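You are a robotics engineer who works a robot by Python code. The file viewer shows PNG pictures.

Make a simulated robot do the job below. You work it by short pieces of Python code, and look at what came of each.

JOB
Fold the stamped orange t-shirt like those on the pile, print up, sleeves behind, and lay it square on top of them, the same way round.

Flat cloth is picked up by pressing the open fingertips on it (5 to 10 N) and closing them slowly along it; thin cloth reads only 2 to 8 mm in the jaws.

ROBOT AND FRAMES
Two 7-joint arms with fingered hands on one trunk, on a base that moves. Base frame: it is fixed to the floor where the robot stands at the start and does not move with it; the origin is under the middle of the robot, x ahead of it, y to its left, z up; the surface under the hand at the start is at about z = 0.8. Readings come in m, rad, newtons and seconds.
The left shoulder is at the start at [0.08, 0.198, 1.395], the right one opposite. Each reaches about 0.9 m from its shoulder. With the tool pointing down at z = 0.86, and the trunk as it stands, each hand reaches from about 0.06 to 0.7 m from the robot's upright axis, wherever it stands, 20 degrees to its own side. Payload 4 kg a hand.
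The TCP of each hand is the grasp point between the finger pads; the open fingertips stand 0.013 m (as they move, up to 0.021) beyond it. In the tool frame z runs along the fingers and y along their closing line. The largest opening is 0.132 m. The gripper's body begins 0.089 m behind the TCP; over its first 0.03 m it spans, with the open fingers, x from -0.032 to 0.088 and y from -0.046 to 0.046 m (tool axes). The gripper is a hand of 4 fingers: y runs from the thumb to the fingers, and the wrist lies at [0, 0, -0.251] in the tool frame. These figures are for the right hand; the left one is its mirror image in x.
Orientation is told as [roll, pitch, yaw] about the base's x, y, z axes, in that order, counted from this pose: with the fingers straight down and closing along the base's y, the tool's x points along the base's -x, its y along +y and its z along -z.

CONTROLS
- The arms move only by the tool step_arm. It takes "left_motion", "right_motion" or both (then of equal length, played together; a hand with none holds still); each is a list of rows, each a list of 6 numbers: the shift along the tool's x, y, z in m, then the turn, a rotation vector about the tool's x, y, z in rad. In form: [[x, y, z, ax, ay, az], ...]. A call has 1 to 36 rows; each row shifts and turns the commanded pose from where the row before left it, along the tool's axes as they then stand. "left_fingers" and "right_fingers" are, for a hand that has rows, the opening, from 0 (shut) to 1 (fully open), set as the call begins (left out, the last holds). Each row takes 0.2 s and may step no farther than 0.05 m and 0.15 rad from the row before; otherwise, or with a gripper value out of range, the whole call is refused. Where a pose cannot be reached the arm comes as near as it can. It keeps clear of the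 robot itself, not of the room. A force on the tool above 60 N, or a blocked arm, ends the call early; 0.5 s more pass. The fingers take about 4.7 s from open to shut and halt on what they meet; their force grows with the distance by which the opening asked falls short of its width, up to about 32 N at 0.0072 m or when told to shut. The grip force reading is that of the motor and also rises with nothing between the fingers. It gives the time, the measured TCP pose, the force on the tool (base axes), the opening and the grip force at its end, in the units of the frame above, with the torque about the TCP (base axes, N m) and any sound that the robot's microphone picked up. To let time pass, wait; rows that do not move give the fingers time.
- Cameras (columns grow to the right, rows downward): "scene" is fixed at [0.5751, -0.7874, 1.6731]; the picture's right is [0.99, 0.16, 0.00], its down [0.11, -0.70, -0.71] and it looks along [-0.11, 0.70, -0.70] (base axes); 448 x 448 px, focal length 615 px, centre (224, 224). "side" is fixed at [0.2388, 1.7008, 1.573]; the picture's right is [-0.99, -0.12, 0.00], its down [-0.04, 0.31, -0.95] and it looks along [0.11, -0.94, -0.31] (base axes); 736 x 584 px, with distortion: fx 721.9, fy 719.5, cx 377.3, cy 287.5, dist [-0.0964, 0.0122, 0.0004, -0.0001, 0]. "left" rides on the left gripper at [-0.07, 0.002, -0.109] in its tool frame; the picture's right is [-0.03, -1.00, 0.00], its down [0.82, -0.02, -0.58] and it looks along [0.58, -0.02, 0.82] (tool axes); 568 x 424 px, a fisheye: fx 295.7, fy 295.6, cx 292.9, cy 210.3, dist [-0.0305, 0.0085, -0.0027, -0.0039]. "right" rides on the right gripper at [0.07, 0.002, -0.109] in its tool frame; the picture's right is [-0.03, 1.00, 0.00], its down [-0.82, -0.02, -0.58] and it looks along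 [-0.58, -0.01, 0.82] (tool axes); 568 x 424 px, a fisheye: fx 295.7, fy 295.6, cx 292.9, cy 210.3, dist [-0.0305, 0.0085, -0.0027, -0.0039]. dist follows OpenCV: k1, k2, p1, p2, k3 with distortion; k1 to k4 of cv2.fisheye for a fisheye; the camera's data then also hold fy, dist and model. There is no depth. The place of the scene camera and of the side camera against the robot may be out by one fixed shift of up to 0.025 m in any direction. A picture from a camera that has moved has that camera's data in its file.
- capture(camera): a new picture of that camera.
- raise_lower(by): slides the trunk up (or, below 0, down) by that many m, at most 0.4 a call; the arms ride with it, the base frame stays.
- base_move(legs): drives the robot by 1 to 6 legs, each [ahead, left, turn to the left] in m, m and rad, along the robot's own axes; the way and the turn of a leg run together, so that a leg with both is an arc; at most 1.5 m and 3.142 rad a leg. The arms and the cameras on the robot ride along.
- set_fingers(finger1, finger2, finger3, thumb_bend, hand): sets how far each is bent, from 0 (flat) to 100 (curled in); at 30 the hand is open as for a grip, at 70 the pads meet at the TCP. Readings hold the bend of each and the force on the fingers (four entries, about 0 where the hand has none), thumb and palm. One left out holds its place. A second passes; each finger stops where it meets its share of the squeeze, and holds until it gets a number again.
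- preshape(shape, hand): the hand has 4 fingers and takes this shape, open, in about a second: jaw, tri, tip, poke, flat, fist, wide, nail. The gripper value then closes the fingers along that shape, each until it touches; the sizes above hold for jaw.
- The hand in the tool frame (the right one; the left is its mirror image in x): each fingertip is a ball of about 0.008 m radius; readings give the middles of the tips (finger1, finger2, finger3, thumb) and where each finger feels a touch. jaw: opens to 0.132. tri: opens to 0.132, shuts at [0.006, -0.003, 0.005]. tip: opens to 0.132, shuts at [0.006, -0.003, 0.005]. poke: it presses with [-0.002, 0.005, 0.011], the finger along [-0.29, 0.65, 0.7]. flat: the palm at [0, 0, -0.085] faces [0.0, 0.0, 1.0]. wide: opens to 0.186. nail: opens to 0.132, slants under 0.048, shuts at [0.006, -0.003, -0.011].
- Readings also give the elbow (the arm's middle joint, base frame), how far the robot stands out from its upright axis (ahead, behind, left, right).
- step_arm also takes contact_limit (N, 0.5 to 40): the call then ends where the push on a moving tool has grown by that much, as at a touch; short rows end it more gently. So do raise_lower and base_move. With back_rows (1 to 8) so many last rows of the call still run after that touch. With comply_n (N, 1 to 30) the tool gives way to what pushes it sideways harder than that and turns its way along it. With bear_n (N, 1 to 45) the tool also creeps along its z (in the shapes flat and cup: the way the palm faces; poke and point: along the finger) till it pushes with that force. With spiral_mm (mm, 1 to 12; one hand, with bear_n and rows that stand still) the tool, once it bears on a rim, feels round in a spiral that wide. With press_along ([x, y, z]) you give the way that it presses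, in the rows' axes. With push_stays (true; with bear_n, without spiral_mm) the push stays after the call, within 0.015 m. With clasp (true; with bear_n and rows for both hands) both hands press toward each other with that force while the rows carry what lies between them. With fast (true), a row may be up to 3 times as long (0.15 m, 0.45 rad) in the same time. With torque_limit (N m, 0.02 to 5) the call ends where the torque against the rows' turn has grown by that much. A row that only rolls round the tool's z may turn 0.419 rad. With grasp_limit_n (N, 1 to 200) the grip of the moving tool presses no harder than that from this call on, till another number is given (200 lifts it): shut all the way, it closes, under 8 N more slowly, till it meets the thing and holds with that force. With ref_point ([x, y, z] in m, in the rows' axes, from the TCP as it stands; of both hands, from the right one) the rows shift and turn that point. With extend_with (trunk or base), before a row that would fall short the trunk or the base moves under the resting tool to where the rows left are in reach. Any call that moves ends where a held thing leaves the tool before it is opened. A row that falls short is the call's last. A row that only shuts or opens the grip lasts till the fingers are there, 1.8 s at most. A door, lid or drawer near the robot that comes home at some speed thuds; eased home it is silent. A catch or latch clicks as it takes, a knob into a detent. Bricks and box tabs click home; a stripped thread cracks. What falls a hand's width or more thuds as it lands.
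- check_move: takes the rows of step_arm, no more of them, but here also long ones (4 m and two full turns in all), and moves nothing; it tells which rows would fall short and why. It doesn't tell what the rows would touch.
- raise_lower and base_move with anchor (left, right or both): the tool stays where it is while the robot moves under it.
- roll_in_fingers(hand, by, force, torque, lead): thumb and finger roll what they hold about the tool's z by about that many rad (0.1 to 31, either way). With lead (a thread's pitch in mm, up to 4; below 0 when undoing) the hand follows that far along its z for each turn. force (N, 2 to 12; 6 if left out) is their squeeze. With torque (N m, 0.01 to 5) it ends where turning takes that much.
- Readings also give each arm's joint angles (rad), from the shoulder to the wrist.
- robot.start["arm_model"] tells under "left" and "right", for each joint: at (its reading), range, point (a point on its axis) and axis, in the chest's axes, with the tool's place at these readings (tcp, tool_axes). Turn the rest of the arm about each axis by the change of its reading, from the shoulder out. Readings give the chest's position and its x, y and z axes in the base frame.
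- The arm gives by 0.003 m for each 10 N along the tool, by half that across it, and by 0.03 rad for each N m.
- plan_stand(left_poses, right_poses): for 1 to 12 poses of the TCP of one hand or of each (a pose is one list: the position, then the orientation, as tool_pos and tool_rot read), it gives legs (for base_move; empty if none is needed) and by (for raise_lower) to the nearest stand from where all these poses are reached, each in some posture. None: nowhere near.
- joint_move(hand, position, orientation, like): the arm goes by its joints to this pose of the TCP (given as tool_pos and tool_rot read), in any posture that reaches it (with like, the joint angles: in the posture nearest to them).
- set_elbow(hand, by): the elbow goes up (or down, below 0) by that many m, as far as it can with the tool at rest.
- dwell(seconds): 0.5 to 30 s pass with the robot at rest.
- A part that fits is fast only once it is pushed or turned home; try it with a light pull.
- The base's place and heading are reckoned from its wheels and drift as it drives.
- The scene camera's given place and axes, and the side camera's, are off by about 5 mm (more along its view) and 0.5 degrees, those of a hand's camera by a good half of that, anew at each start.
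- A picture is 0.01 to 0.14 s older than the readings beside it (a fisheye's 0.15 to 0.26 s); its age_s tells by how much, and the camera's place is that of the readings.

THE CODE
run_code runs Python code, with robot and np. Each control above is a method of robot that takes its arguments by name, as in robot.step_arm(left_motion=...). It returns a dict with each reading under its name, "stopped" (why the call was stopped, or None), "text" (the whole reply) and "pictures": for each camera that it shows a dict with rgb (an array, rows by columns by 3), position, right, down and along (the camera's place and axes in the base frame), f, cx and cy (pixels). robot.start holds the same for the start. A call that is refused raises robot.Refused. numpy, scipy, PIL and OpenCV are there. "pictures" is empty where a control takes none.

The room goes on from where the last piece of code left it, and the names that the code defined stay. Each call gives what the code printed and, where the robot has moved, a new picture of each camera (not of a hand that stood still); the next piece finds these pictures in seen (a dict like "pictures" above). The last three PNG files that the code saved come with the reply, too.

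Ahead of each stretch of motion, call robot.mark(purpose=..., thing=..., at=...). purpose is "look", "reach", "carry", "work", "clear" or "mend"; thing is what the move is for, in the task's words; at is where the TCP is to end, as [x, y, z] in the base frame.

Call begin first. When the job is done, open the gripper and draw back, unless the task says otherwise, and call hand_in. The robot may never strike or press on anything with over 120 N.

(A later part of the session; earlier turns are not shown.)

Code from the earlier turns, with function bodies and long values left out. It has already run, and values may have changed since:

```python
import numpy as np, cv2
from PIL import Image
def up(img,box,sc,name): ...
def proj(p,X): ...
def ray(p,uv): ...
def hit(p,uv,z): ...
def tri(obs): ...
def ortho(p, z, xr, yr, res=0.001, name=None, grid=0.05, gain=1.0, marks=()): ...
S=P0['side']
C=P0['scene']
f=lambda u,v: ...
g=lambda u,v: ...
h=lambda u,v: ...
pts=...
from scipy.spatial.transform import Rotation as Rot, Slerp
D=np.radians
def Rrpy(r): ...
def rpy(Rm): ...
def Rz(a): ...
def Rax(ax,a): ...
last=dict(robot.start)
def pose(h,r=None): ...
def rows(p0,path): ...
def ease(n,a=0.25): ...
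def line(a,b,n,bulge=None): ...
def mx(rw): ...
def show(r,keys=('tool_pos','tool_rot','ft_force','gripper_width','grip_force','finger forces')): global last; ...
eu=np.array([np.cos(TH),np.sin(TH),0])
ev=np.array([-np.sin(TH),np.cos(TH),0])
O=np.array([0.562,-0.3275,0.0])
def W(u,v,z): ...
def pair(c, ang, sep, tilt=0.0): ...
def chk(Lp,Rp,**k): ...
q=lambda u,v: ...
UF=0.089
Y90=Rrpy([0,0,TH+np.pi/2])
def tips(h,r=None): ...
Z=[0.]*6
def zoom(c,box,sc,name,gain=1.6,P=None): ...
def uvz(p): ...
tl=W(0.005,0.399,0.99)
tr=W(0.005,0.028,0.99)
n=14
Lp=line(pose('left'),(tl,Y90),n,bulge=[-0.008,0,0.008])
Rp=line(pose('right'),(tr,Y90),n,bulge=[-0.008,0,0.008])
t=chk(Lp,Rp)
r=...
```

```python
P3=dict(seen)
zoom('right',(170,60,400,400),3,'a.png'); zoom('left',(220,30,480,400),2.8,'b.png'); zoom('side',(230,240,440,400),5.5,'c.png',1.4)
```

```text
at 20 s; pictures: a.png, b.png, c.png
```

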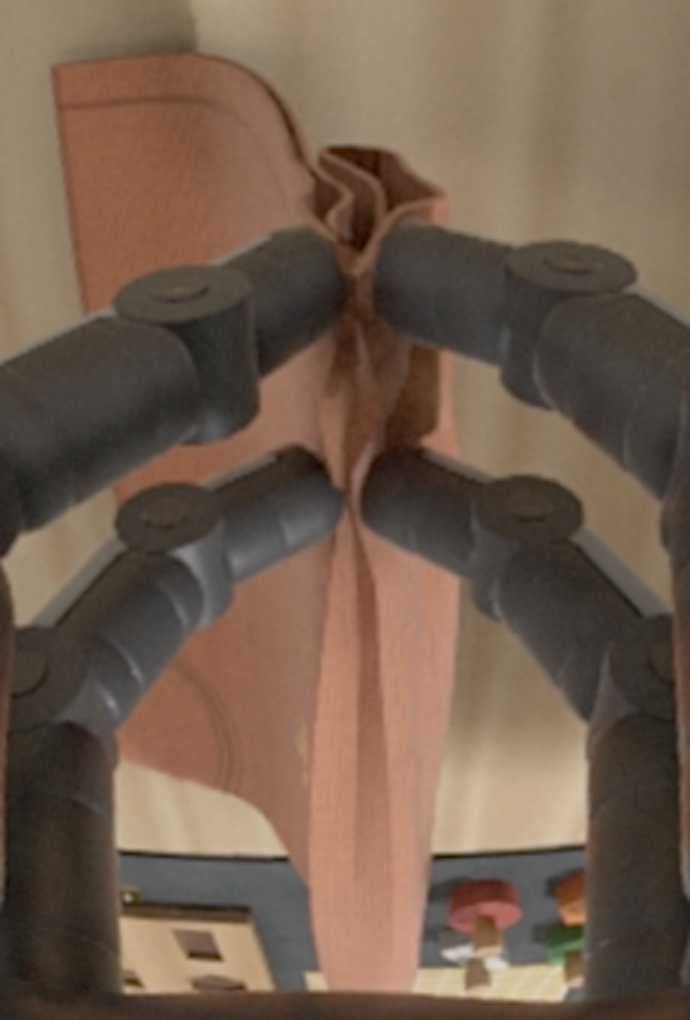

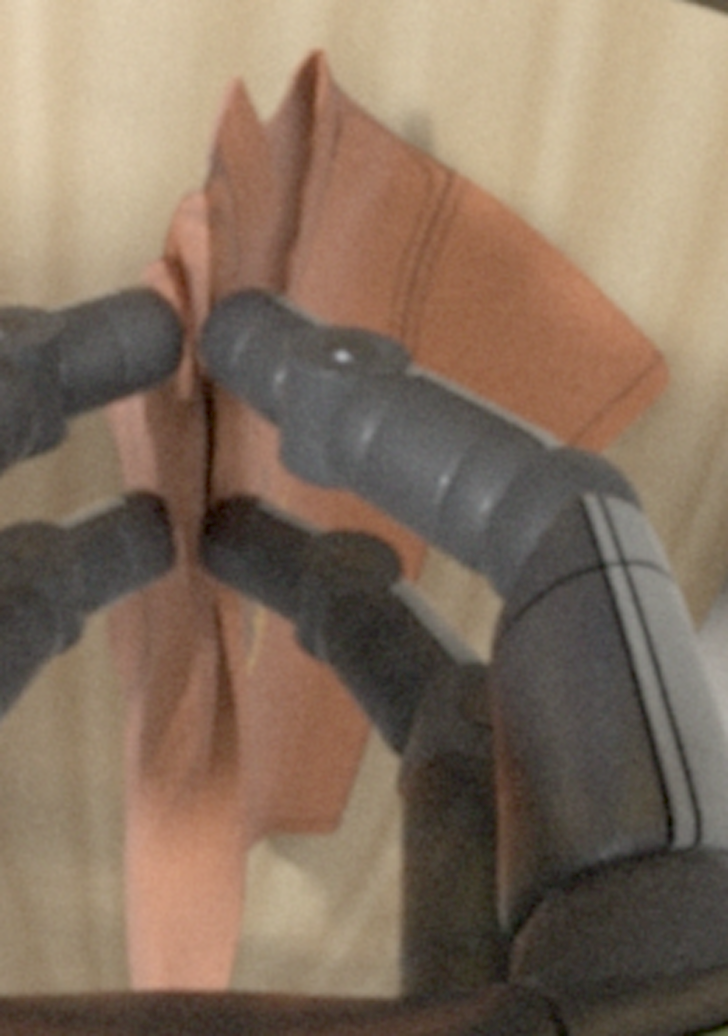

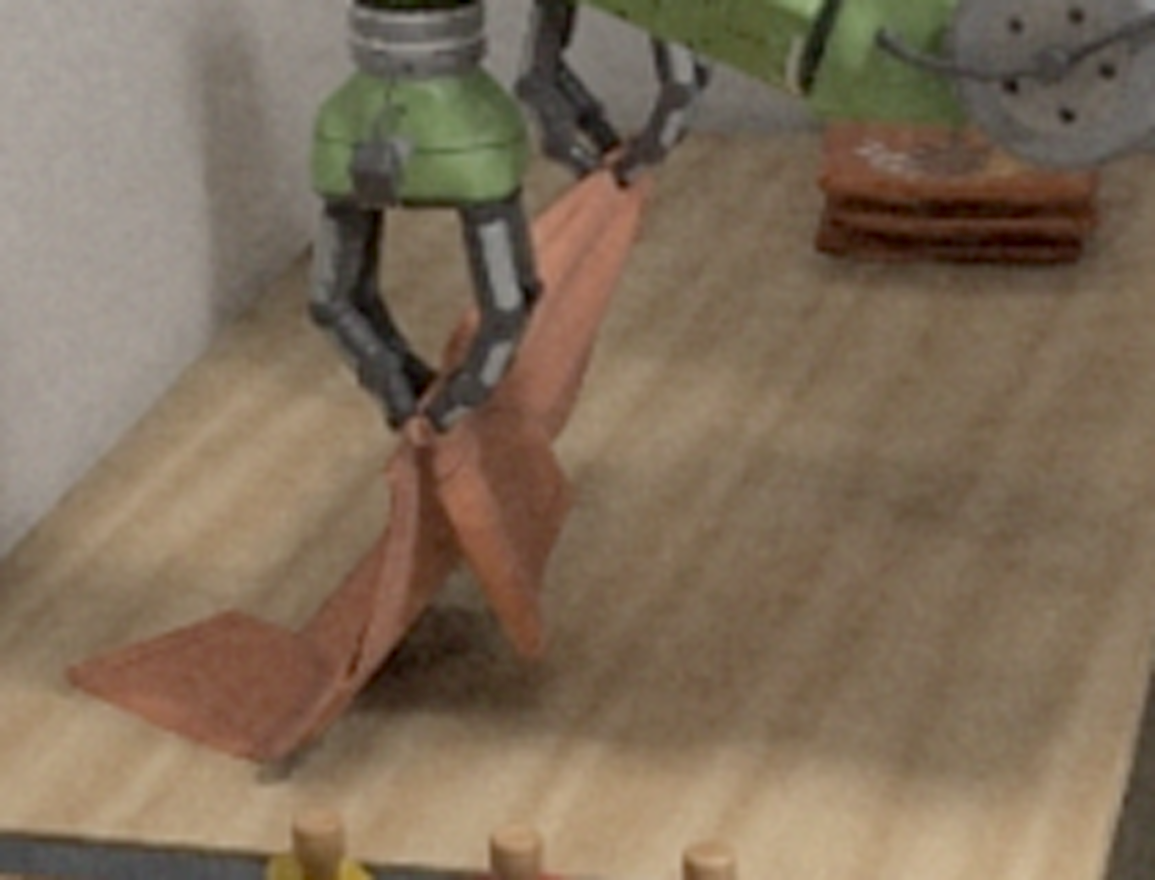

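```python
from scipy.optimize import least_squares
truth={'hemN':(0.395,-0.317),'hemF':(0.730,-0.338),'pitN':(0.410,-0.055),'cuffLoN':(0.373,-0.066),'cuffHiN':(0.322,0.028),'neckN':(0.534,0.131),'neckF':(0.642,0.125),'cuffLoF':(0.789,-0.090),'cuffHiF':(0.846,-0.002)}
def fit(cam,idx):
    def res(d):
        p=dict(cam); p['position']=cam['position']+d
        return np.concatenate([proj(p,np.array(list(truth[k])+[0.803]))-np.array(pts[k][idx]) for k in truth]+[d*50])
    o=least_squares(res,np.zeros(3)); print(o.x,np.abs(o.fun).max()); return o.x
dS=fit(S,1); dC=fit(C,0)
def cal(c,P=None):
    p=dict((P or seen)[c]); 
    if c=='side': p['position']=p['position']+dS
    if c=='scene': p['position']=p['position']+dC
    return p
def hity(p,uv,y): d=ray(p,uv); return p['position']+d*(y-p['position'][1])/d[1]
Sx=cal('side',P3)
for y in (0.03,0,-0.03): print('tip',hity(Sx,(327.3,360),y),'left pinch',hity(Sx,(306,318),0.08))
print('cuff low',hity(Sx,(230+572/5.5,240+490/5.5),-0.08))
print('far hem',uvz(hit(P3['right'],(188,82),0.803)),uvz(hit(cal('scene',P3),(332,429),0.803)),'far cuff',uvz(hit(cal('scene',P3),(405,276),0.803)))
```

```text
[-0.011  0.01   0.015] 1.6413309132982477
[ 0.004 -0.014  0.016] 2.1670386715483687
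tip [0.557 0.03  0.839] left pinch [0.598 0.08  0.971]
tip [0.563 0.    0.825] left pinch [0.598 0.08  0.971]
tip [ 0.569 -0.03   0.812] left pinch [0.598 0.08  0.971]
cuff low [ 0.558 -0.08   0.882]
far hem [0.109 0.001 0.803] [0.108 0.001 0.803] far cuff [0.212 0.338 0.803]
at 20 s; pictures: none, as the robot has not moved
```

```python
from scipy.interpolate import PchipInterpolator
def curve(keys,n,a=0.25):
    keys=np.array(keys,float); s=np.r_[0,np.cumsum(np.linalg.norm(np.diff(keys[:,:2],axis=0),axis=1))]
    return PchipInterpolator(s/s[-1],keys)(np.minimum(ease(n,a),1))
def tiltR(deg,base=None,axis=None):  # + : fingers point toward +u
    return Rax(-ev if axis is None else axis,D(deg))@(Y90 if base is None else base)
print(tiltR(30)[:,2])
K=curve([(0.005,0.988,0),(-0.035,0.966,4),(-0.08,0.932,11),(-0.125,0.888,19),(-0.16,0.856,26),(-0.185,0.838,30),(-0.21,0.831,30)],24)
Lp=[(W(u,0.399,z),tiltR(a)) for u,z,a in K]; Rp=[(W(u,0.028,z),tiltR(a)) for u,z,a in K]
t=chk(Lp,Rp); print(t)
if t.startswith('every'):
    robot.mark(purpose="work",thing="orange t-shirt, lay it down over the near side and sleeve",at=[float(x) for x in Rp[-1][0]])
    r=show(robot.step_arm(left_motion=rows(pose('left'),Lp),right_motion=rows(pose('right'),Rp)))
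    print(r['left_joint angles'],r['right_joint angles'],r['left_elbow'],r['right_elbow'])
```

```text
[ 0.499 -0.031 -0.866]
right hand would fall short: row 19, 21, 23, 24 (row 19: joint 3, 5 at its end (1 is at the shoulder); short by 0.008 m and 0.035 rad; the last pose is in reach with the trunk moved by -0.2 m; with extend_with the robot looks for a place from which the rows are in reach)
at 20 s; pictures: scene, side
```

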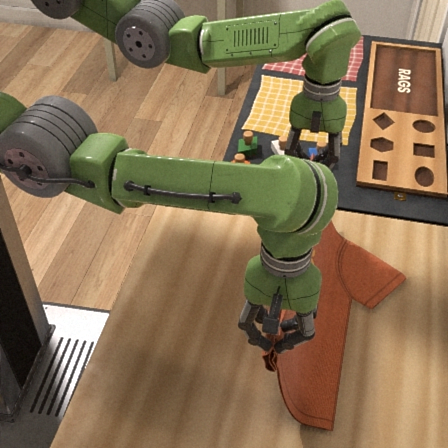

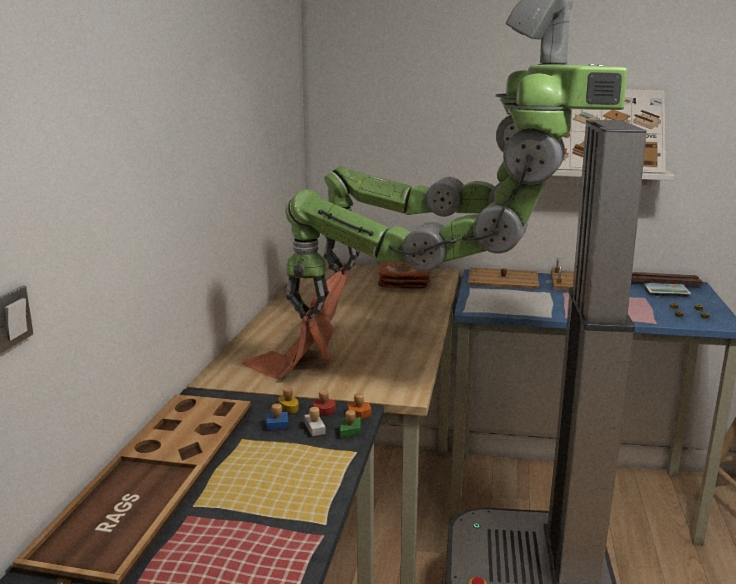

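```python
AM=robot.start['arm_model']
def fk(h,qs,full=False):
    m=AM[h]; T=np.eye(4); P=[]
    for a,p,q0,qq in zip(m['axis'],m['point'],m['at'],qs):
        P.append((T@np.r_[p,1])[:3])
        Rm=Rax(a,qq-q0); Tj=np.eye(4); Tj[:3,:3]=Rm; Tj[:3,3]=np.array(p)-Rm@np.array(p); T=T@Tj
    p=(T@np.r_[m['tcp'],1])[:3]; Rm=T[:3,:3]@np.array(m['tool_axes']).T
    return (p,Rm,np.array(P)) if full else (p,Rm)
for h in('left','right'):
    p,Rm=fk(h,last[h+'_joint angles']); print(p+last['chest position'],pose(h)[0],rpy(Rm))
for tm in (10,15,20,25):
  for ue in (-0.19,-0.21):
    K=curve([(0.005,0.988,0),(-0.035,0.966,.13*tm),(-0.08,0.932,.37*tm),(-0.125,0.888,.63*tm),(-0.155,0.858,.85*tm),(ue+0.02,0.838,tm),(ue,0.829,tm)],24)
    Lp=[(W(u,0.399,z),tiltR(a)) for u,z,a in K]; Rp=[(W(u,0.028,z),tiltR(a)) for u,z,a in K]
    print(tm,ue,chk(Lp,Rp))
```

```text
[0.592 0.07  0.989] [0.592 0.07  0.987] [-0.001  0.003  1.516]
[ 0.569 -0.3    0.99 ] [ 0.569 -0.3    0.988] [0.003 0.    1.511]
10 -0.19 every row is in reach
10 -0.21 every row is in reach
15 -0.19 every row is in reach
15 -0.21 every row is in reach
20 -0.19 every row is in reach
20 -0.21 every row is in reach
25 -0.19 right hand would fall short: row 23 (row 23: joint 5 at its end (1 is at the shoulder); short by 0.005 m and 0.0 rad; the last pose is in reach with the trunk moved by -0.05 m; with extend_with the robot looks for a place from which the rows are in reach)
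25 -0.21 right hand would fall short: row 21, 22, 24 (row 21: joint 5 at its end (1 is at the shoulder); short by 0.004 m and 0.0 rad; the last pose is in reach with the trunk moved by -0.15 m; with extend_with the robot looks for a place from which the rows are in reach)
at 20 s; pictures: scene, side
```

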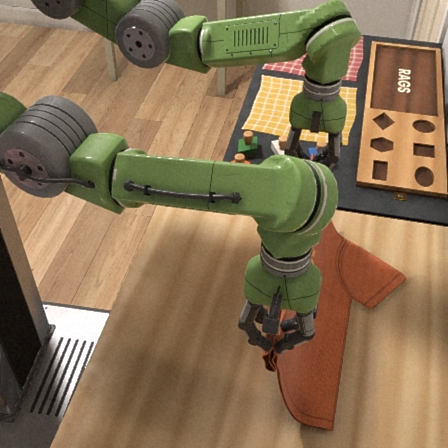

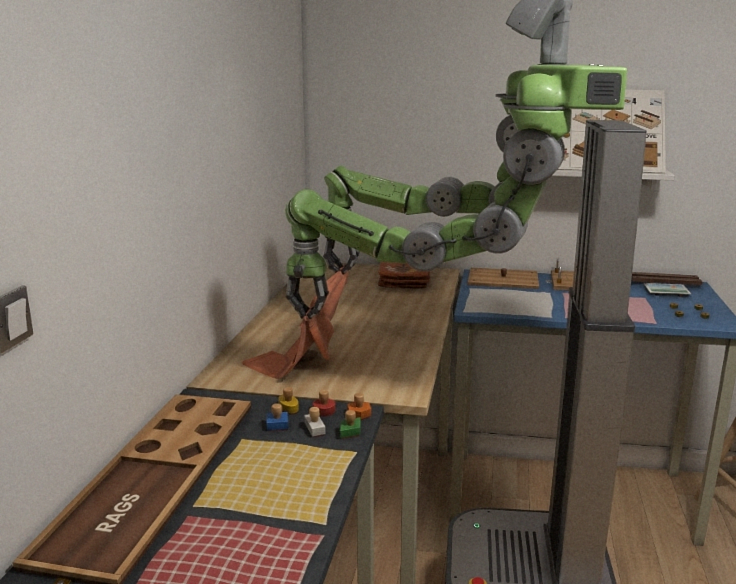

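```python
tm=20; ue=-0.205
K=curve([(0.005,0.988,0),(-0.035,0.966,.13*tm),(-0.08,0.932,.37*tm),(-0.125,0.888,.63*tm),(-0.155,0.858,.85*tm),(ue+0.024,0.837,tm),(ue,0.827,tm)],24)
Lp=[(W(u,0.399,z),tiltR(a)) for u,z,a in K]; Rp=[(W(u,0.028,z),tiltR(a)) for u,z,a in K]
t=chk(Lp,Rp); print(t)
if t.startswith('every'):
    robot.mark(purpose="work",thing="orange t-shirt, lay it down over the near side and sleeve",at=[float(x) for x in Rp[-1][0]])
    r=show(robot.step_arm(left_motion=rows(pose('left'),Lp),right_motion=rows(pose('right'),Rp)))
    print(r['left_joint angles'],r['right_joint angles'],r['left_elbow'],r['right_elbow'])
```

```text
every row is in reach
t 25.1 stopped stopped in row 19 (right hand): the arm was blocked (upper arm on the robot's body); the commanded pose is now the measured one
left {'tool_pos': [0.4346, 0.0803, 0.8607], 'tool_rot': [-0.277, -0.003, 1.504], 'ft_force': [-4.7, -2.2, 0.4], 'gripper_width': 0.0, 'grip_force': 32.3, 'finger forces': [0.0, 0.0, 0.1, 0.1, 0.0, 0.0]}
right {'tool_pos': [0.4143, -0.29, 0.8615], 'tool_rot': [-0.293, -0.002, 1.51], 'ft_force': [0.1, 3.7, 0.9], 'gripper_width': 0.0024, 'grip_force': 32.1, 'finger forces': [0.0, 0.0, 0.0, 0.0, 0.0, 0.0]}
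chest [0.0021, -0.0006, 1.3931] base [0.0032, -0.0011, -0.002]
[-0.379, -0.363, 0.506, 1.637, 2.478, 1.831, -0.272] [0.325, -0.761, 1.059, 1.328, 2.742, 1.604, -0.747] [0.08, 0.198, 1.075] [0.05, -0.187, 1.122]
at 25 s; hardest press of base, trunk or arm so far: 37 N; pictures: scene, right, left, side
```

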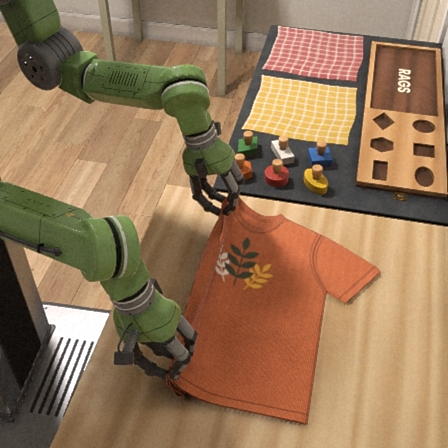

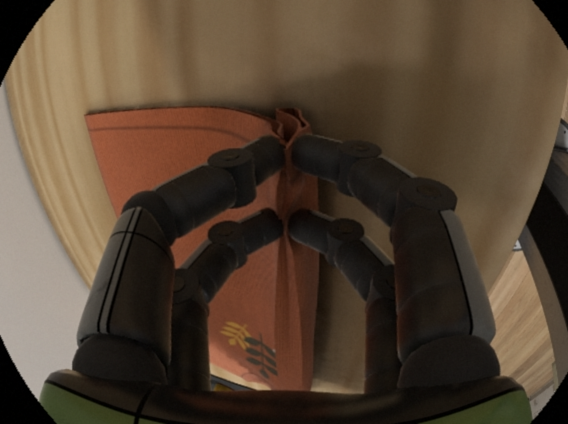

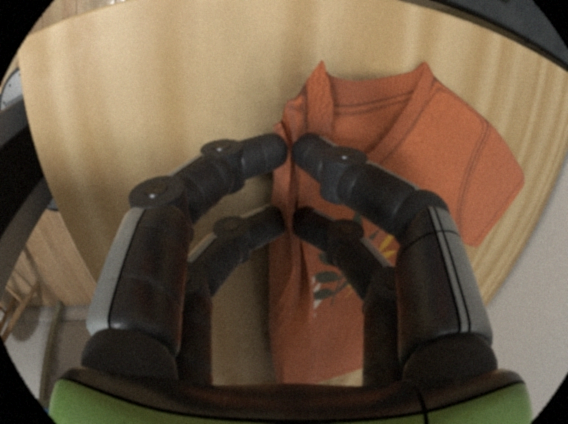

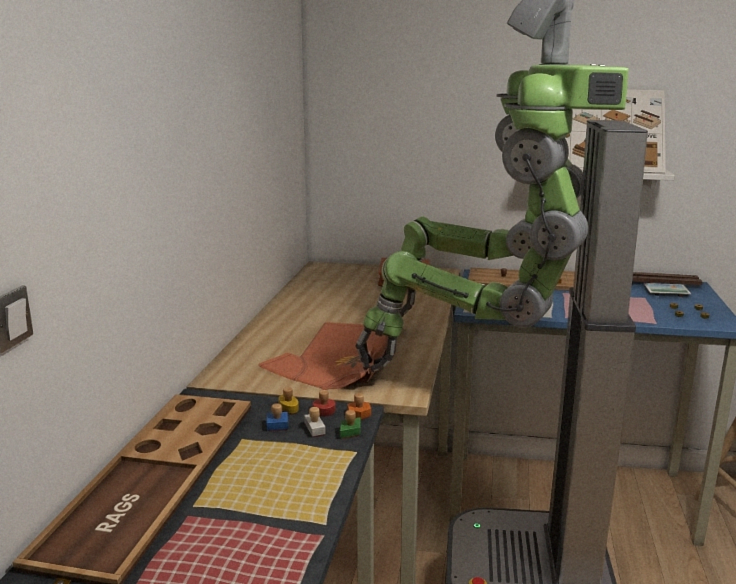

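```python
def ik(h,p,Rm,q0,chest=None,fix=None):
    # p,Rm in chest axes; fix=(index,value) picks the redundancy
    lo,hi=np.array(AM[h]['range']).T
    def res(qq):
        a,B=fk(h,qq); e=[(a-p)*100,Rot.from_matrix(B@Rm.T).as_rotvec()*30,(qq-q0)*0.05]
        if fix: e.append([(qq[fix[0]]-fix[1])*3])
        return np.concatenate(e)
    o=least_squares(res,np.clip(q0,lo+1e-3,hi-1e-3),bounds=(lo,hi)); a,B,P=fk(h,o.x,True)
    return o.x,np.linalg.norm(a-p),P
ch=np.array(last['chest position'])
print(fk('right',last['right_joint angles'],True)[2]+ch)
for (u,z,a) in [(-0.15,0.8615,17),(-0.195,0.827,17),(-0.195,0.827,10),(-0.225,0.86,5)]:
    for j3 in (1.06,0.7,0.4,0.1):
        qq,e,P=ik('right',W(u,0.028,z)-ch,tiltR(a),np.array(last['right_joint angles']),fix=(2,j3))
        print(u,z,a,qq,'err %.3f'%e,'j3pt',P[2]+ch,'elbow',P[3]+ch)
zoom('right',(170,60,400,400),3,'a.png'); zoom('side',(250,290,440,410),6,'c.png',1.5); zoom('scene',(140,180,400,440),4,'b.png',1.2)
```

```text
[[ 0.081 -0.198  1.493]
 [ 0.081 -0.198  1.393]
 [-0.029 -0.161  1.272]
 [ 0.051 -0.188  1.122]
 [ 0.145 -0.219  1.091]
 [ 0.341 -0.286  1.103]
 [ 0.361 -0.287  1.036]]
-0.15 0.8615 17 [ 0.327 -0.763  1.06   1.325  2.747  1.596 -0.747] err 0.000 j3pt [-0.029 -0.161  1.272] elbow [ 0.05  -0.187  1.122]
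-0.15 0.8615 17 [ 0.327 -0.569  0.7    1.595  2.688  1.732 -0.797] err 0.000 j3pt [-0.005 -0.169  1.252] elbow [ 0.05  -0.187  1.09 ]
-0.15 0.8615 17 [ 0.327 -0.407  0.4    1.795  2.649  1.816 -0.83 ] err 0.000 j3pt [ 0.018 -0.176  1.239] elbow [ 0.051 -0.188  1.071]
-0.15 0.8615 17 [ 0.327 -0.247  0.1    1.974  2.623  1.87  -0.853] err 0.000 j3pt [ 0.042 -0.185  1.23 ] elbow [ 0.053 -0.188  1.059]
-0.195 0.827 17 [ 0.378 -0.903  1.06   1.328  2.831  1.427 -0.748] err 0.000 j3pt [-0.042 -0.149  1.289] elbow [ 0.016 -0.172  1.129]
-0.195 0.827 17 [ 0.378 -0.709  0.7    1.598  2.777  1.559 -0.788] err 0.000 j3pt [-0.021 -0.157  1.266] elbow [ 0.012 -0.17   1.098]
-0.195 0.827 17 [ 0.378 -0.546  0.4    1.798  2.743  1.64  -0.815] err 0.000 j3pt [-0.    -0.166  1.25 ] elbow [ 0.01  -0.17   1.078]
-0.195 0.827 17 [ 0.378 -0.387  0.1    1.977  2.72   1.691 -0.833] err 0.000 j3pt [ 0.022 -0.174  1.238] elbow [ 0.01  -0.17   1.066]
-0.195 0.827 10 [ 0.342 -0.805  1.06   1.272  2.704  1.627 -0.774] err 0.000 j3pt [-0.033 -0.157  1.277] elbow [ 0.04  -0.183  1.123]
-0.195 0.827 10 [ 0.342 -0.616  0.7    1.547  2.644  1.764 -0.828] err 0.000 j3pt [-0.011 -0.165  1.256] elbow [ 0.037 -0.182  1.092]
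-0.195 0.827 10 [ 0.342 -0.457  0.4    1.75   2.605  1.849 -0.865] err 0.000 j3pt [ 0.011 -0.173  1.243] elbow [ 0.036 -0.182  1.073]
-0.195 0.827 10 [ 0.342 -0.299  0.1    1.93   2.578  1.902 -0.889] err 0.000 j3pt [ 0.034 -0.181  1.233] elbow [ 0.036 -0.182  1.061]
-0.225 0.86 5 [ 0.352 -0.847  1.06   1.425  2.561  1.889 -0.895] err 0.000 j3pt [-0.037 -0.154  1.282] elbow [ 0.029 -0.179  1.126]
-0.225 0.86 5 [ 0.352 -0.643  0.7    1.686  2.483  2.041 -0.971] err 0.000 j3pt [-0.014 -0.163  1.259] elbow [ 0.029 -0.179  1.093]
-0.225 0.86 5 [ 0.352 -0.475  0.4    1.882  2.427  2.138 -1.025] err 0.000 j3pt [ 0.009 -0.171  1.244] elbow [ 0.031 -0.179  1.074]
-0.225 0.86 5 [ 0.352 -0.312  0.1    2.058  2.389  2.201 -1.062] err 0.000 j3pt [ 0.032 -0.18   1.234] elbow [ 0.033 -0.18   1.062]
at 25 s; hardest press of base, trunk or arm so far: 37 N; pictures: a.png, c.png, b.png
```

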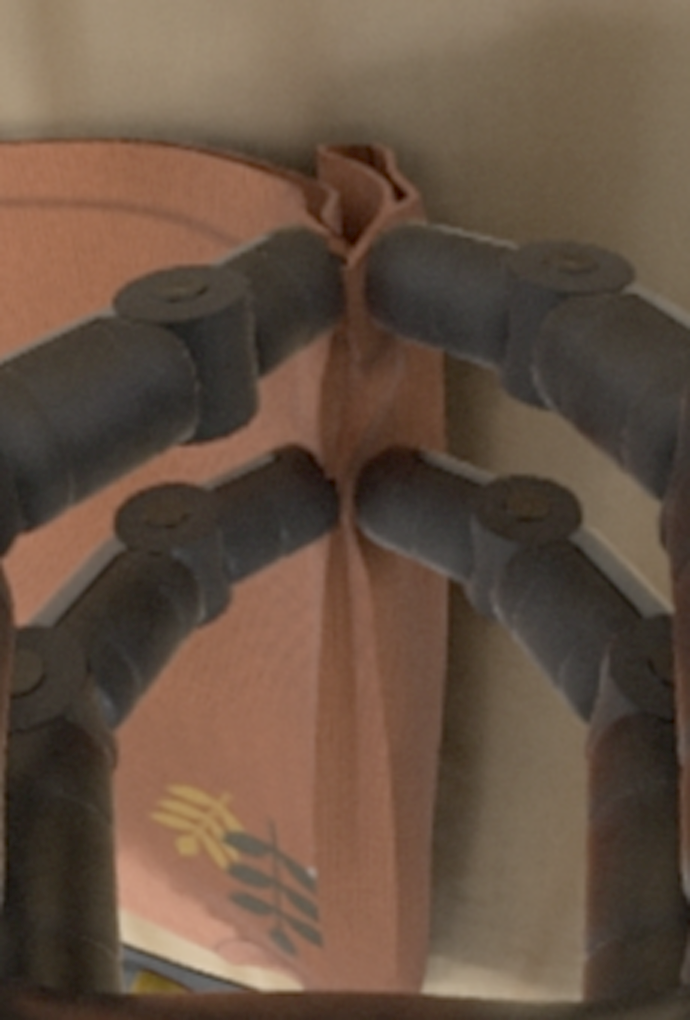

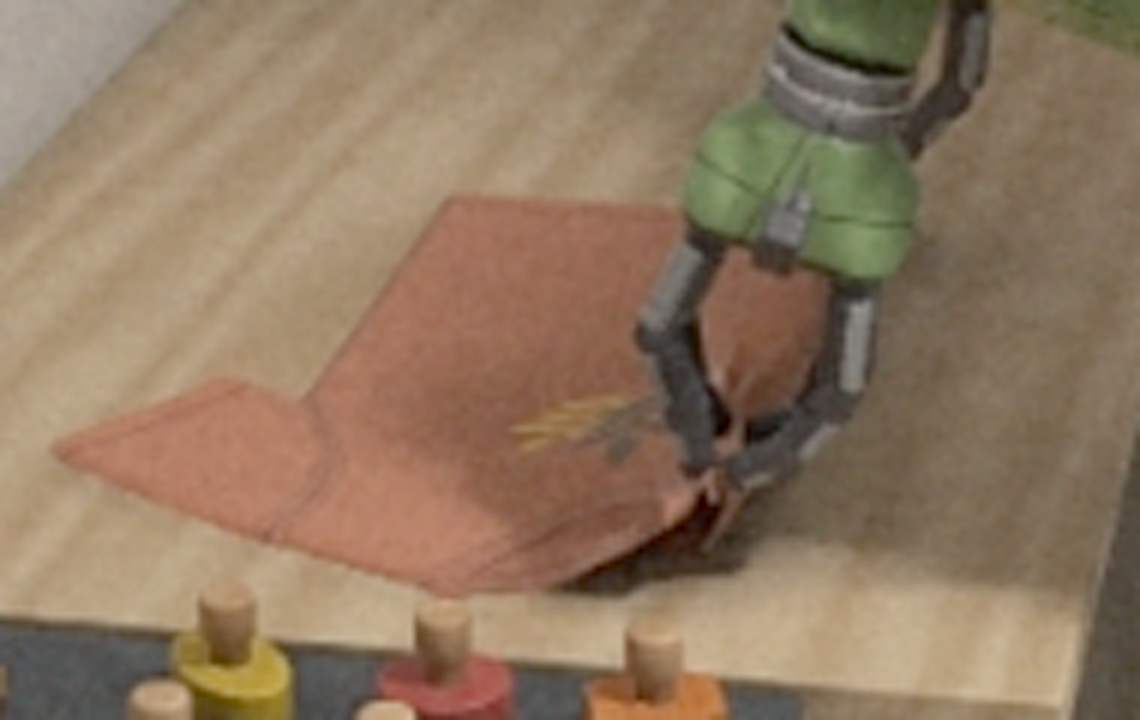

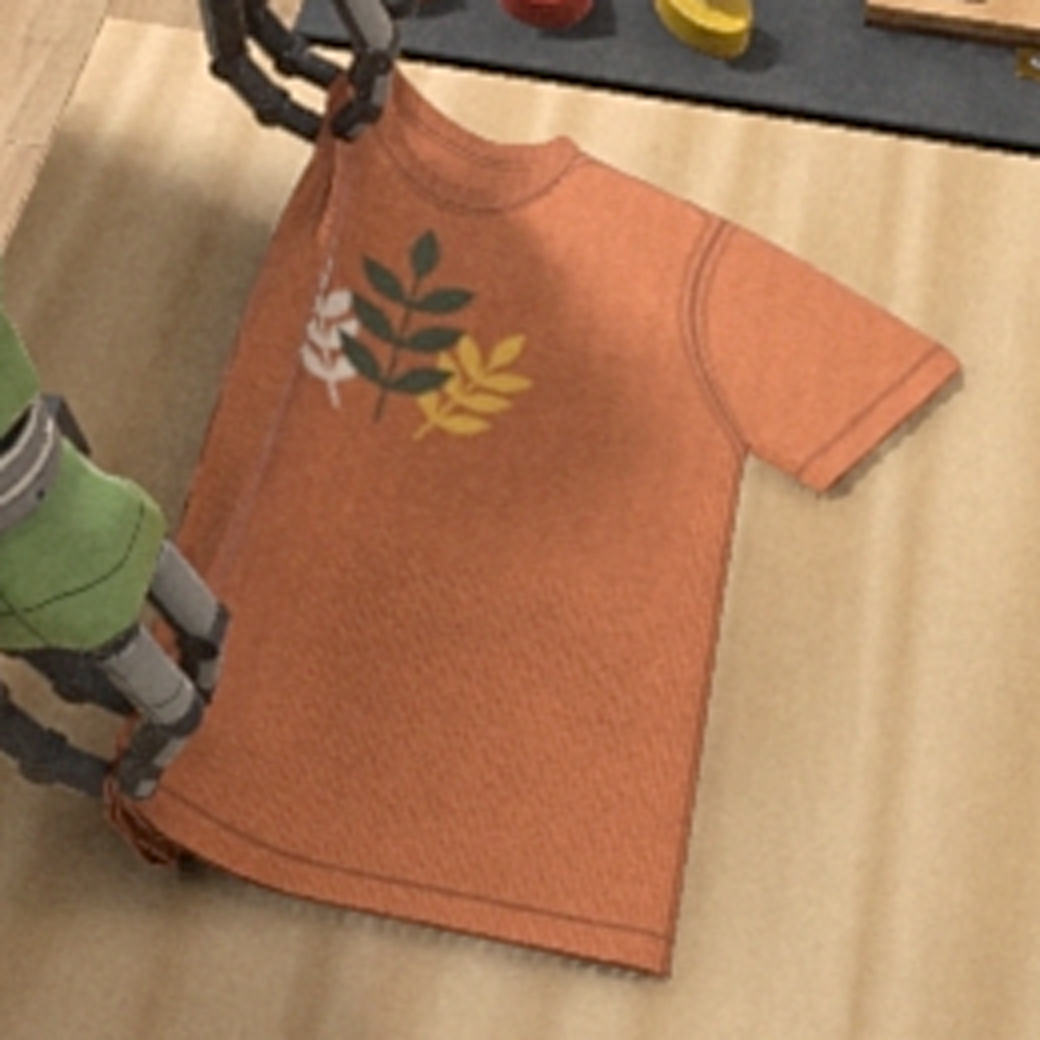

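```python
robot.mark(purpose="mend",thing="right elbow away from the column, shirt still held",at=[float(x) for x in pose('right')[0]])
r=show(robot.set_elbow(hand="right",by=-0.05))
print(r['right_joint angles'],r['right_elbow'],fk('right',r['right_joint angles'],True)[2][2]+ch)
tm=16; ue=-0.2
u0=uvz(pose('right')[0])
K=curve([(u0[0],u0[2],16.5),(-0.165,0.845,tm),(-0.182,0.833,tm),(ue,0.826,tm)],8)
Lp=[(W(u,0.399,z),tiltR(a)) for u,z,a in K]; Rp=[(W(u,0.028,z),tiltR(a)) for u,z,a in K]
print(chk(Lp,Rp), uvz(pose('left')[0]),u0)
```

```text
t 26.1 stopped None
left {'tool_pos': [0.4341, 0.0808, 0.8611], 'tool_rot': [-0.277, -0.003, 1.504], 'ft_force': [-3.4, -1.5, 1.1], 'gripper_width': 0.0, 'grip_force': 31.7, 'finger forces': [0.0, 0.0, 0.0, 0.1, 0.1, 0.1]}
right {'tool_pos': [0.4136, -0.2901, 0.8617], 'tool_rot': [-0.291, 0.0, 1.51], 'ft_force': [1.2, 4.2, 0.5], 'gripper_width': 0.0024, 'grip_force': 31.4, 'finger forces': [0.0, 0.0, 0.0, 0.0, 0.0, 0.0]}
chest [0.0013, -0.0004, 1.3891] base [0.0032, -0.0011, -0.002]
[0.326, -0.682, 0.913, 1.456, 2.709, 1.682, -0.775] [0.049, -0.187, 1.104] [-0.019 -0.164  1.263]
every row is in reach [-0.153  0.4    0.861] [-0.15   0.028  0.862]
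at 26 s; hardest press of base, trunk or arm so far: 37 N; pictures: scene, side
```

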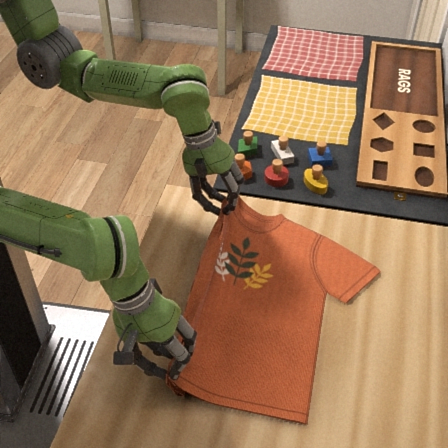

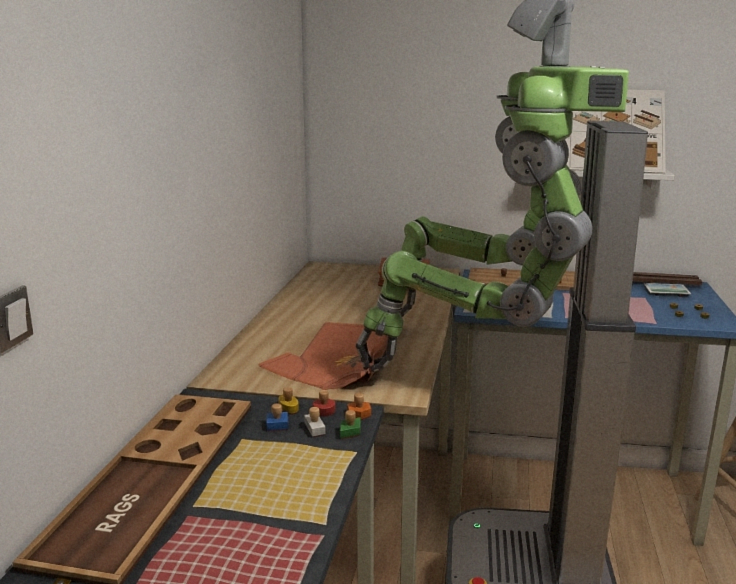

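```python
print([l for l in r['text'].split('\n') if 'elbow' in l or 'trunk' in l or 'stop' in l])
r=show(robot.set_elbow(hand="right",by=-0.05))
print([l for l in r['text'].split('\n') if 'elbow' in l or 'trunk' in l or 'stop' in l])
ch=np.array(last['chest position'])
print(r['right_joint angles'],r['right_elbow'],fk('right',r['right_joint angles'],True)[2][2]+ch)
```

```text
['left_elbow: [0.08, 0.198, 1.078]', 'right_elbow: [0.049, -0.187, 1.104]', 'trunk travel left (down, up): [-0.802, 0.038]', 'hardest press of base, trunk or arm so far: 37 N', 'stops so far: 1']
t 27.3 stopped None
left {'tool_pos': [0.4343, 0.0807, 0.8611], 'tool_rot': [-0.277, -0.003, 1.504], 'ft_force': [-2.4, -0.9, 1.0], 'gripper_width': 0.0, 'grip_force': 31.9, 'finger forces': [0.0, 0.0, 0.0, 0.0, 0.1, 0.1]}
right {'tool_pos': [0.4137, -0.2901, 0.8617], 'tool_rot': [-0.291, 0.0, 1.51], 'ft_force': [0.5, 3.5, 0.8], 'gripper_width': 0.0024, 'grip_force': 31.9, 'finger forces': [0.0, 0.0, 0.0, 0.0, 0.0, 0.1]}
chest [0.0014, -0.0004, 1.3869] base [0.0032, -0.0011, -0.002]
['left_elbow: [0.08, 0.198, 1.079]', 'right_elbow: [0.049, -0.187, 1.097]', 'trunk travel left (down, up): [-0.799, 0.041]', 'hardest press of base, trunk or arm so far: 37 N', 'stops so far: 1']
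[0.326, -0.653, 0.859, 1.503, 2.695, 1.712, -0.787] [0.049, -0.187, 1.097] [-0.017 -0.165  1.254]
at 27 s; hardest press of base, trunk or arm so far: 37 N; pictures: scene, side
```

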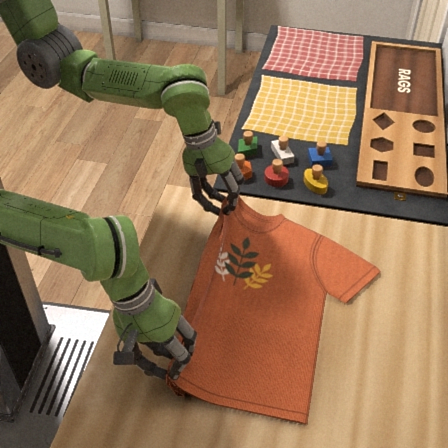

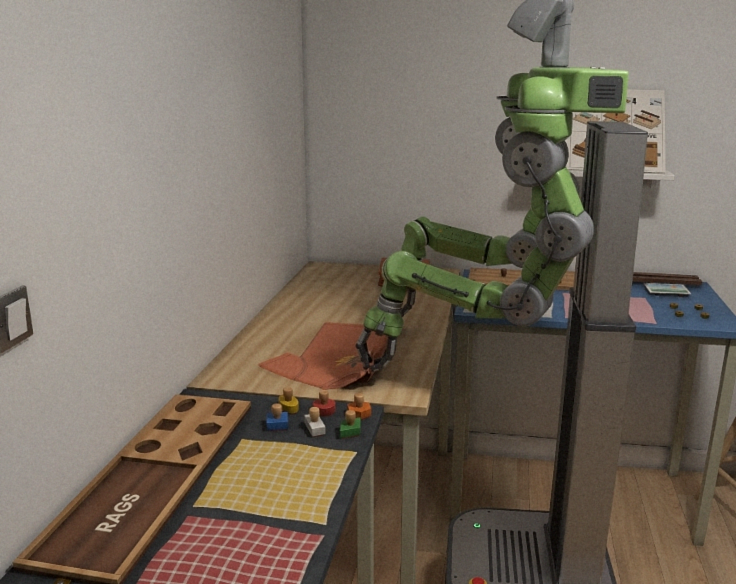

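```python
ue=-0.197
K=curve([(u0[0],u0[2],16.5),(-0.165,0.843,14),(-0.181,0.83,11.5),(ue,0.823,9)],8)
Lp=[(W(u,0.399,z),tiltR(a)) for u,z,a in K]; Rp=[(W(u,0.028,z),tiltR(a)) for u,z,a in K]
t=chk(Lp,Rp); print(t)
qq,e,P=ik('right',Rp[-1][0]-ch,Rp[-1][1],np.array(last['right_joint angles']),fix=(2,0.86)); print(qq,P[2]+ch)
if t.startswith('every') and (P[2]+ch)[0]>-0.026:
    robot.mark(purpose="work",thing="orange t-shirt, lay it down over the near side and sleeve",at=[float(x) for x in Rp[-1][0]])
    r=show(robot.step_arm(left_motion=rows(pose('left'),Lp),right_motion=rows(pose('right'),Rp)))
    print(r['left_joint angles'],r['right_joint angles'],fk('right',r['right_joint angles'],True)[2][2]+ch)
```

```text
every row is in reach
[ 0.34  -0.692  0.86   1.431  2.648  1.744 -0.818] [-0.021 -0.162  1.258]
t 29.3 stopped None
left {'tool_pos': [0.3896, 0.0828, 0.8227], 'tool_rot': [-0.162, 0.0, 1.51], 'ft_force': [-1.2, -1.3, 1.7], 'gripper_width': 0.0, 'grip_force': 31.7, 'finger forces': [0.1, 0.0, 0.0, 0.0, 0.1, 0.0]}
right {'tool_pos': [0.3673, -0.2873, 0.8225], 'tool_rot': [-0.161, -0.003, 1.508], 'ft_force': [1.9, 3.2, 1.3], 'gripper_width': 0.0024, 'grip_force': 32.2, 'finger forces': [0.0, 0.0, 0.0, 0.0, 0.1, 0.0]}
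chest [0.0012, -0.0003, 1.387] base [0.0032, -0.0011, -0.002]
[-0.396, -0.471, 0.614, 1.527, 2.508, 1.836, -0.246] [0.342, -0.679, 0.829, 1.457, 2.649, 1.749, -0.82] [-0.019 -0.162  1.256]
at 29 s; hardest press of base, trunk or arm so far: 37 N; pictures: scene, right, left, side
```

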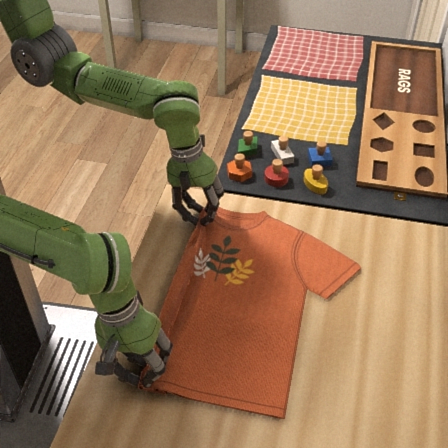

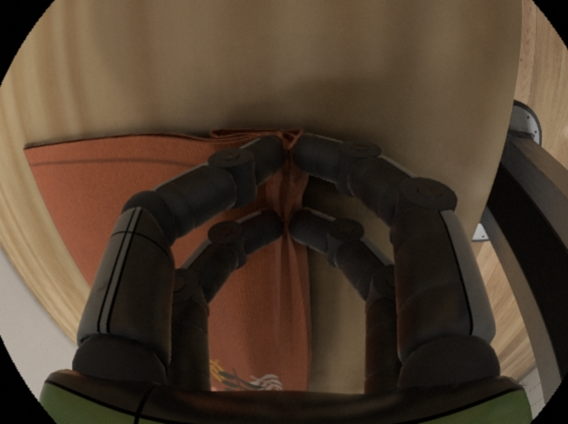

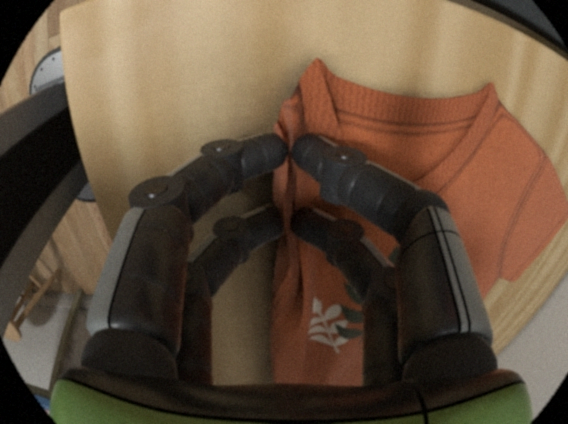

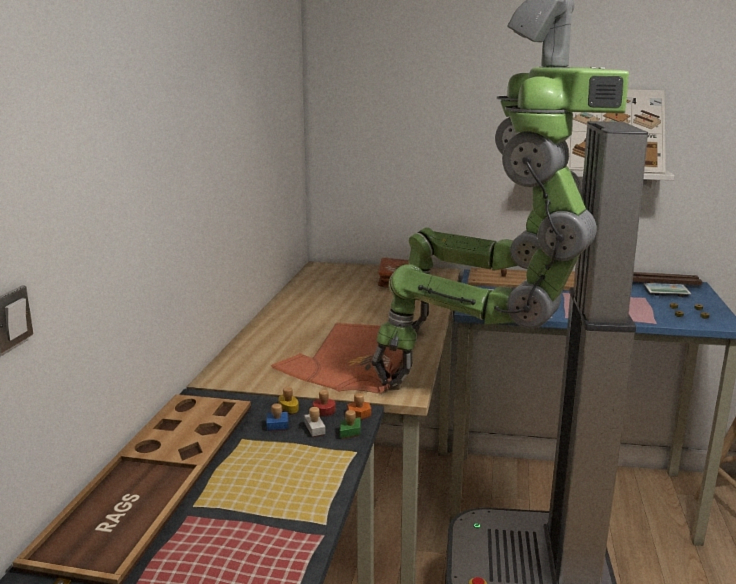

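```python
zoom('right',(170,100,350,230),6,'a.png',1.9); zoom('left',(230,40,400,400),3,'c.png',1.6); zoom('scene',(120,180,380,440),4,'b.png',1.2)
```

```text
at 29 s; hardest press of base, trunk or arm so far: 37 N; pictures: a.png, c.png, b.png
```

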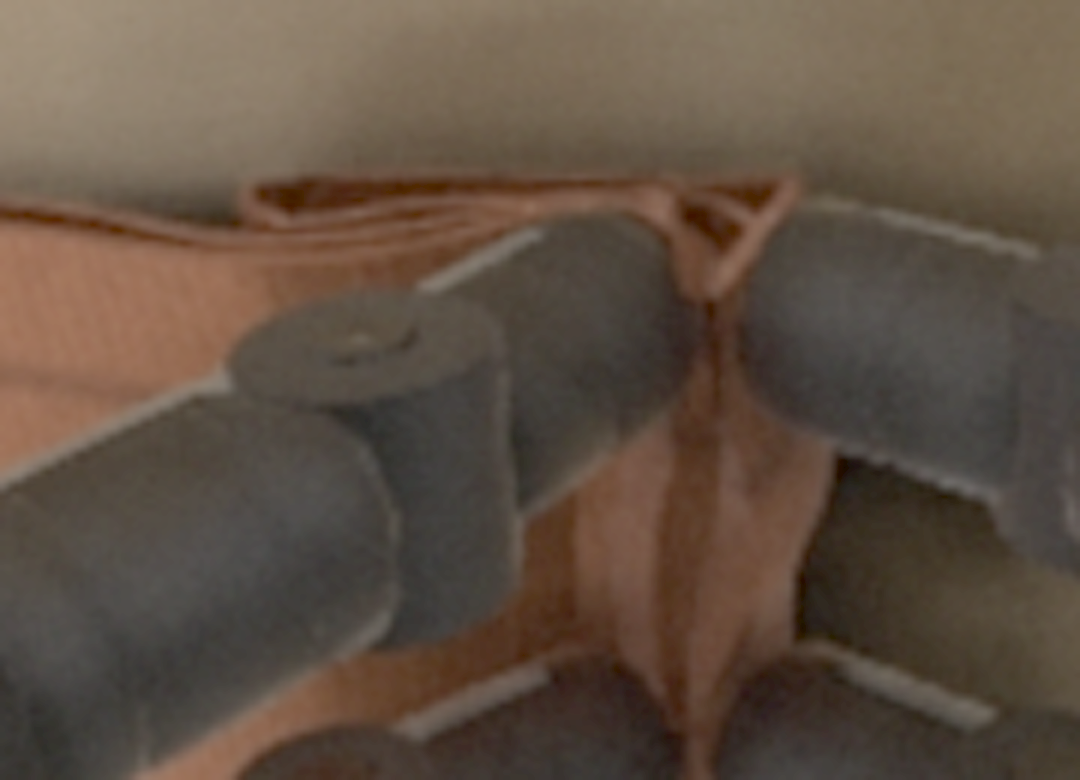

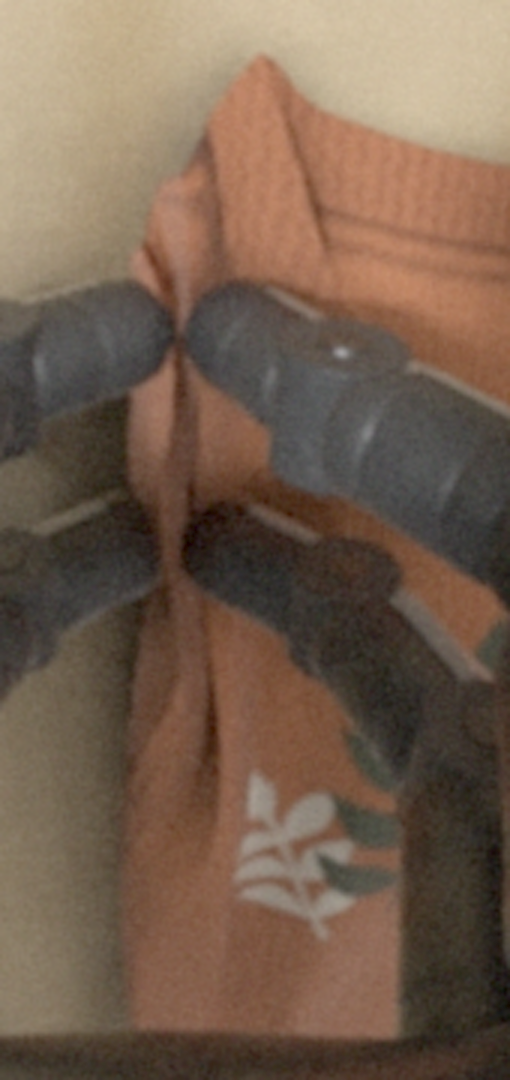

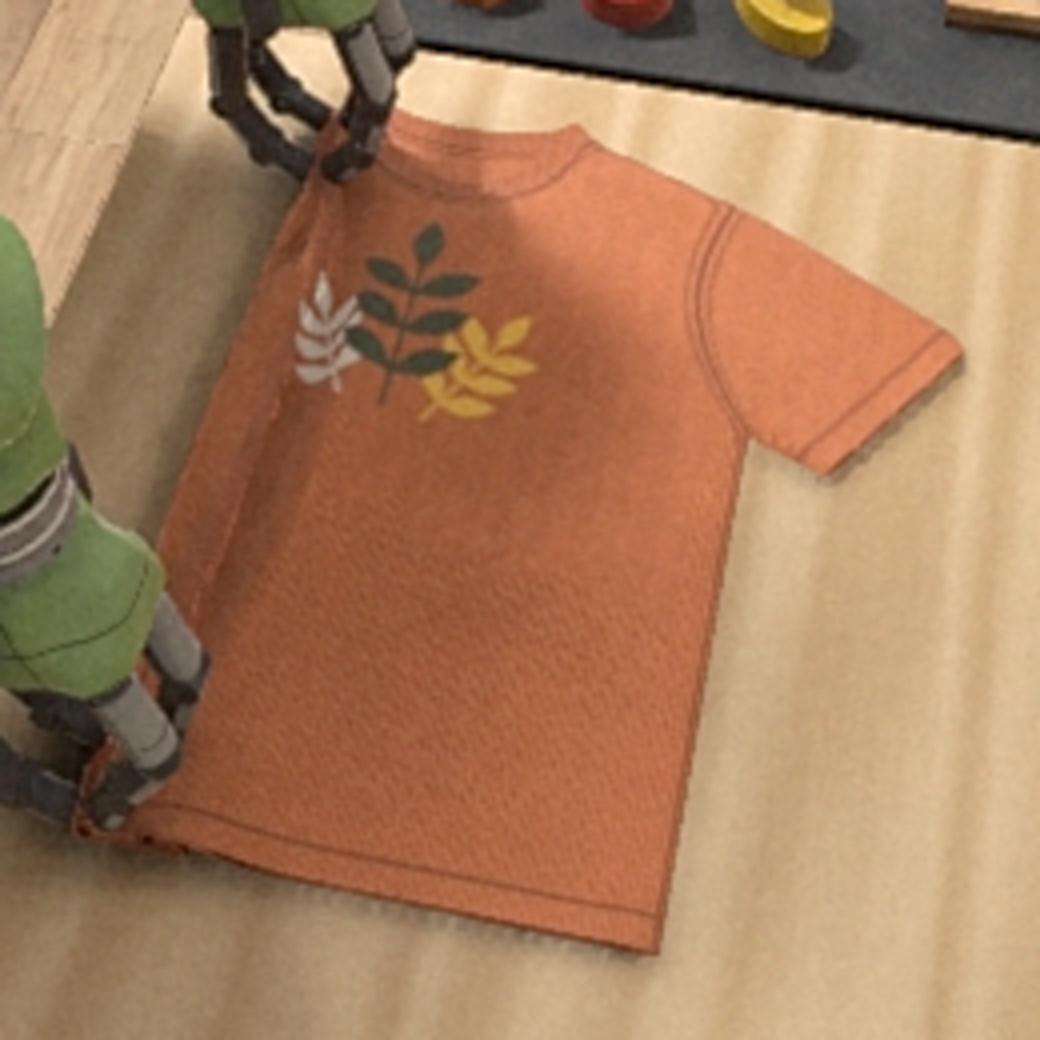

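```python
P4=dict(seen); Cx=cal('scene')
k=lambda u,v:(120+u/4,180+v/4)
for nm,p in dict(hemF=(658,953),pitF=(748,437),cuffHi=(965,350),cuffLo=(828,475),neckF=(578,123),stem=(380,403),tip=(440,222)).items(): print(nm,uvz(hit(Cx,k(*p),0.804)))
print('R hemF',uvz(hit(P4['right'],(24,149),0.804)),'flap end',uvz(hit(P4['right'],(211,132),0.803)),'L neckF',uvz(hit(P4['left'],(492,83),0.805)),'L neckN',uvz(hit(P4['left'],(318,58),0.81)))
```

```text
hemF [0.034 0.002 0.804]
pitF [0.036 0.265 0.804]
cuffHi [0.13  0.341 0.804]
cuffLo [0.074 0.251 0.804]
neckF [-0.078  0.454  0.804]
stem [-0.134  0.247  0.804]
tip [-0.132  0.368  0.804]
R hemF [0.034 0.004 0.804] flap end [-0.154  0.005  0.803] L neckF [-0.083  0.458  0.805] L neckN [-0.187  0.458  0.81 ]
at 29 s; hardest press of base, trunk or arm so far: 37 N; pictures: none, as the robot has not moved
```

```python
UC=-0.133
def seq(keys,ns):
    # keys: rows of values; ns: rows between keys; smooth interpolation in time
    keys=np.array(keys,float); t=np.r_[0,np.cumsum(ns)]
    return PchipInterpolator(t,keys)(np.arange(1,t[-1]+1))
K=seq([(-0.197,0.823,9),(-0.209,0.826,6),(-0.223,0.84,2),(-0.218,0.868,0),(-0.13,0.885,0),(UC+UF,0.86,0)],[5,4,3,4,5])
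Lp=[(W(u,0.398,z),tiltR(a)) for u,z,a in K]; Rp=[(W(u,0.030,z),tiltR(a)) for u,z,a in K]
t=chk(Lp,Rp); print(t)
xs=[(ik('right',p-ch,Q,np.array(last['right_joint angles']),fix=(2,0.86))[2][2]+ch)[0] for p,Q in Rp[:14]]; print(np.array(xs))
if t.startswith('every') and min(xs)>-0.027:
    robot.mark(purpose="clear",thing="orange t-shirt, let go of the near fold and go over to the far fold line",at=[float(x) for x in Rp[-1][0]])
    r=show(robot.step_arm(left_motion=rows(pose('left'),Lp),right_motion=rows(pose('right'),Rp),left_fingers=0.36,right_fingers=0.36))
    print(r['left_joint angles'],r['right_joint angles'])
```

```text
every row is in reach
[-0.021 -0.021 -0.021 -0.021 -0.021 -0.021 -0.021 -0.021 -0.02  -0.018
 -0.016 -0.014 -0.009  0.001]
t 34.1 stopped None
left {'tool_pos': [0.542, 0.0727, 0.86], 'tool_rot': [0.0, -0.002, 1.51], 'ft_force': [-1.8, -1.0, 1.2], 'gripper_width': 0.048, 'grip_force': 0.0, 'finger forces': [0.1, 0.0, 0.1, 0.1, 0.0, 0.0]}
right {'tool_pos': [0.5201, -0.2944, 0.8602], 'tool_rot': [0.0, 0.002, 1.508], 'ft_force': [0.2, 1.9, -0.2], 'gripper_width': 0.0468, 'grip_force': 0.1, 'finger forces': [0.1, 0.0, 0.0, 0.0, 0.0, 0.1]}
chest [0.0032, -0.0008, 1.3864] base [0.0032, -0.0011, -0.002]
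[-0.265, 0.182, 0.546, 0.939, 2.454, 2.046, -0.482] [0.215, 0.007, 0.728, 0.937, 2.449, 2.053, -0.843]
at 34 s; hardest press of base, trunk or arm so far: 37 N; pictures: scene, right, left, side
```

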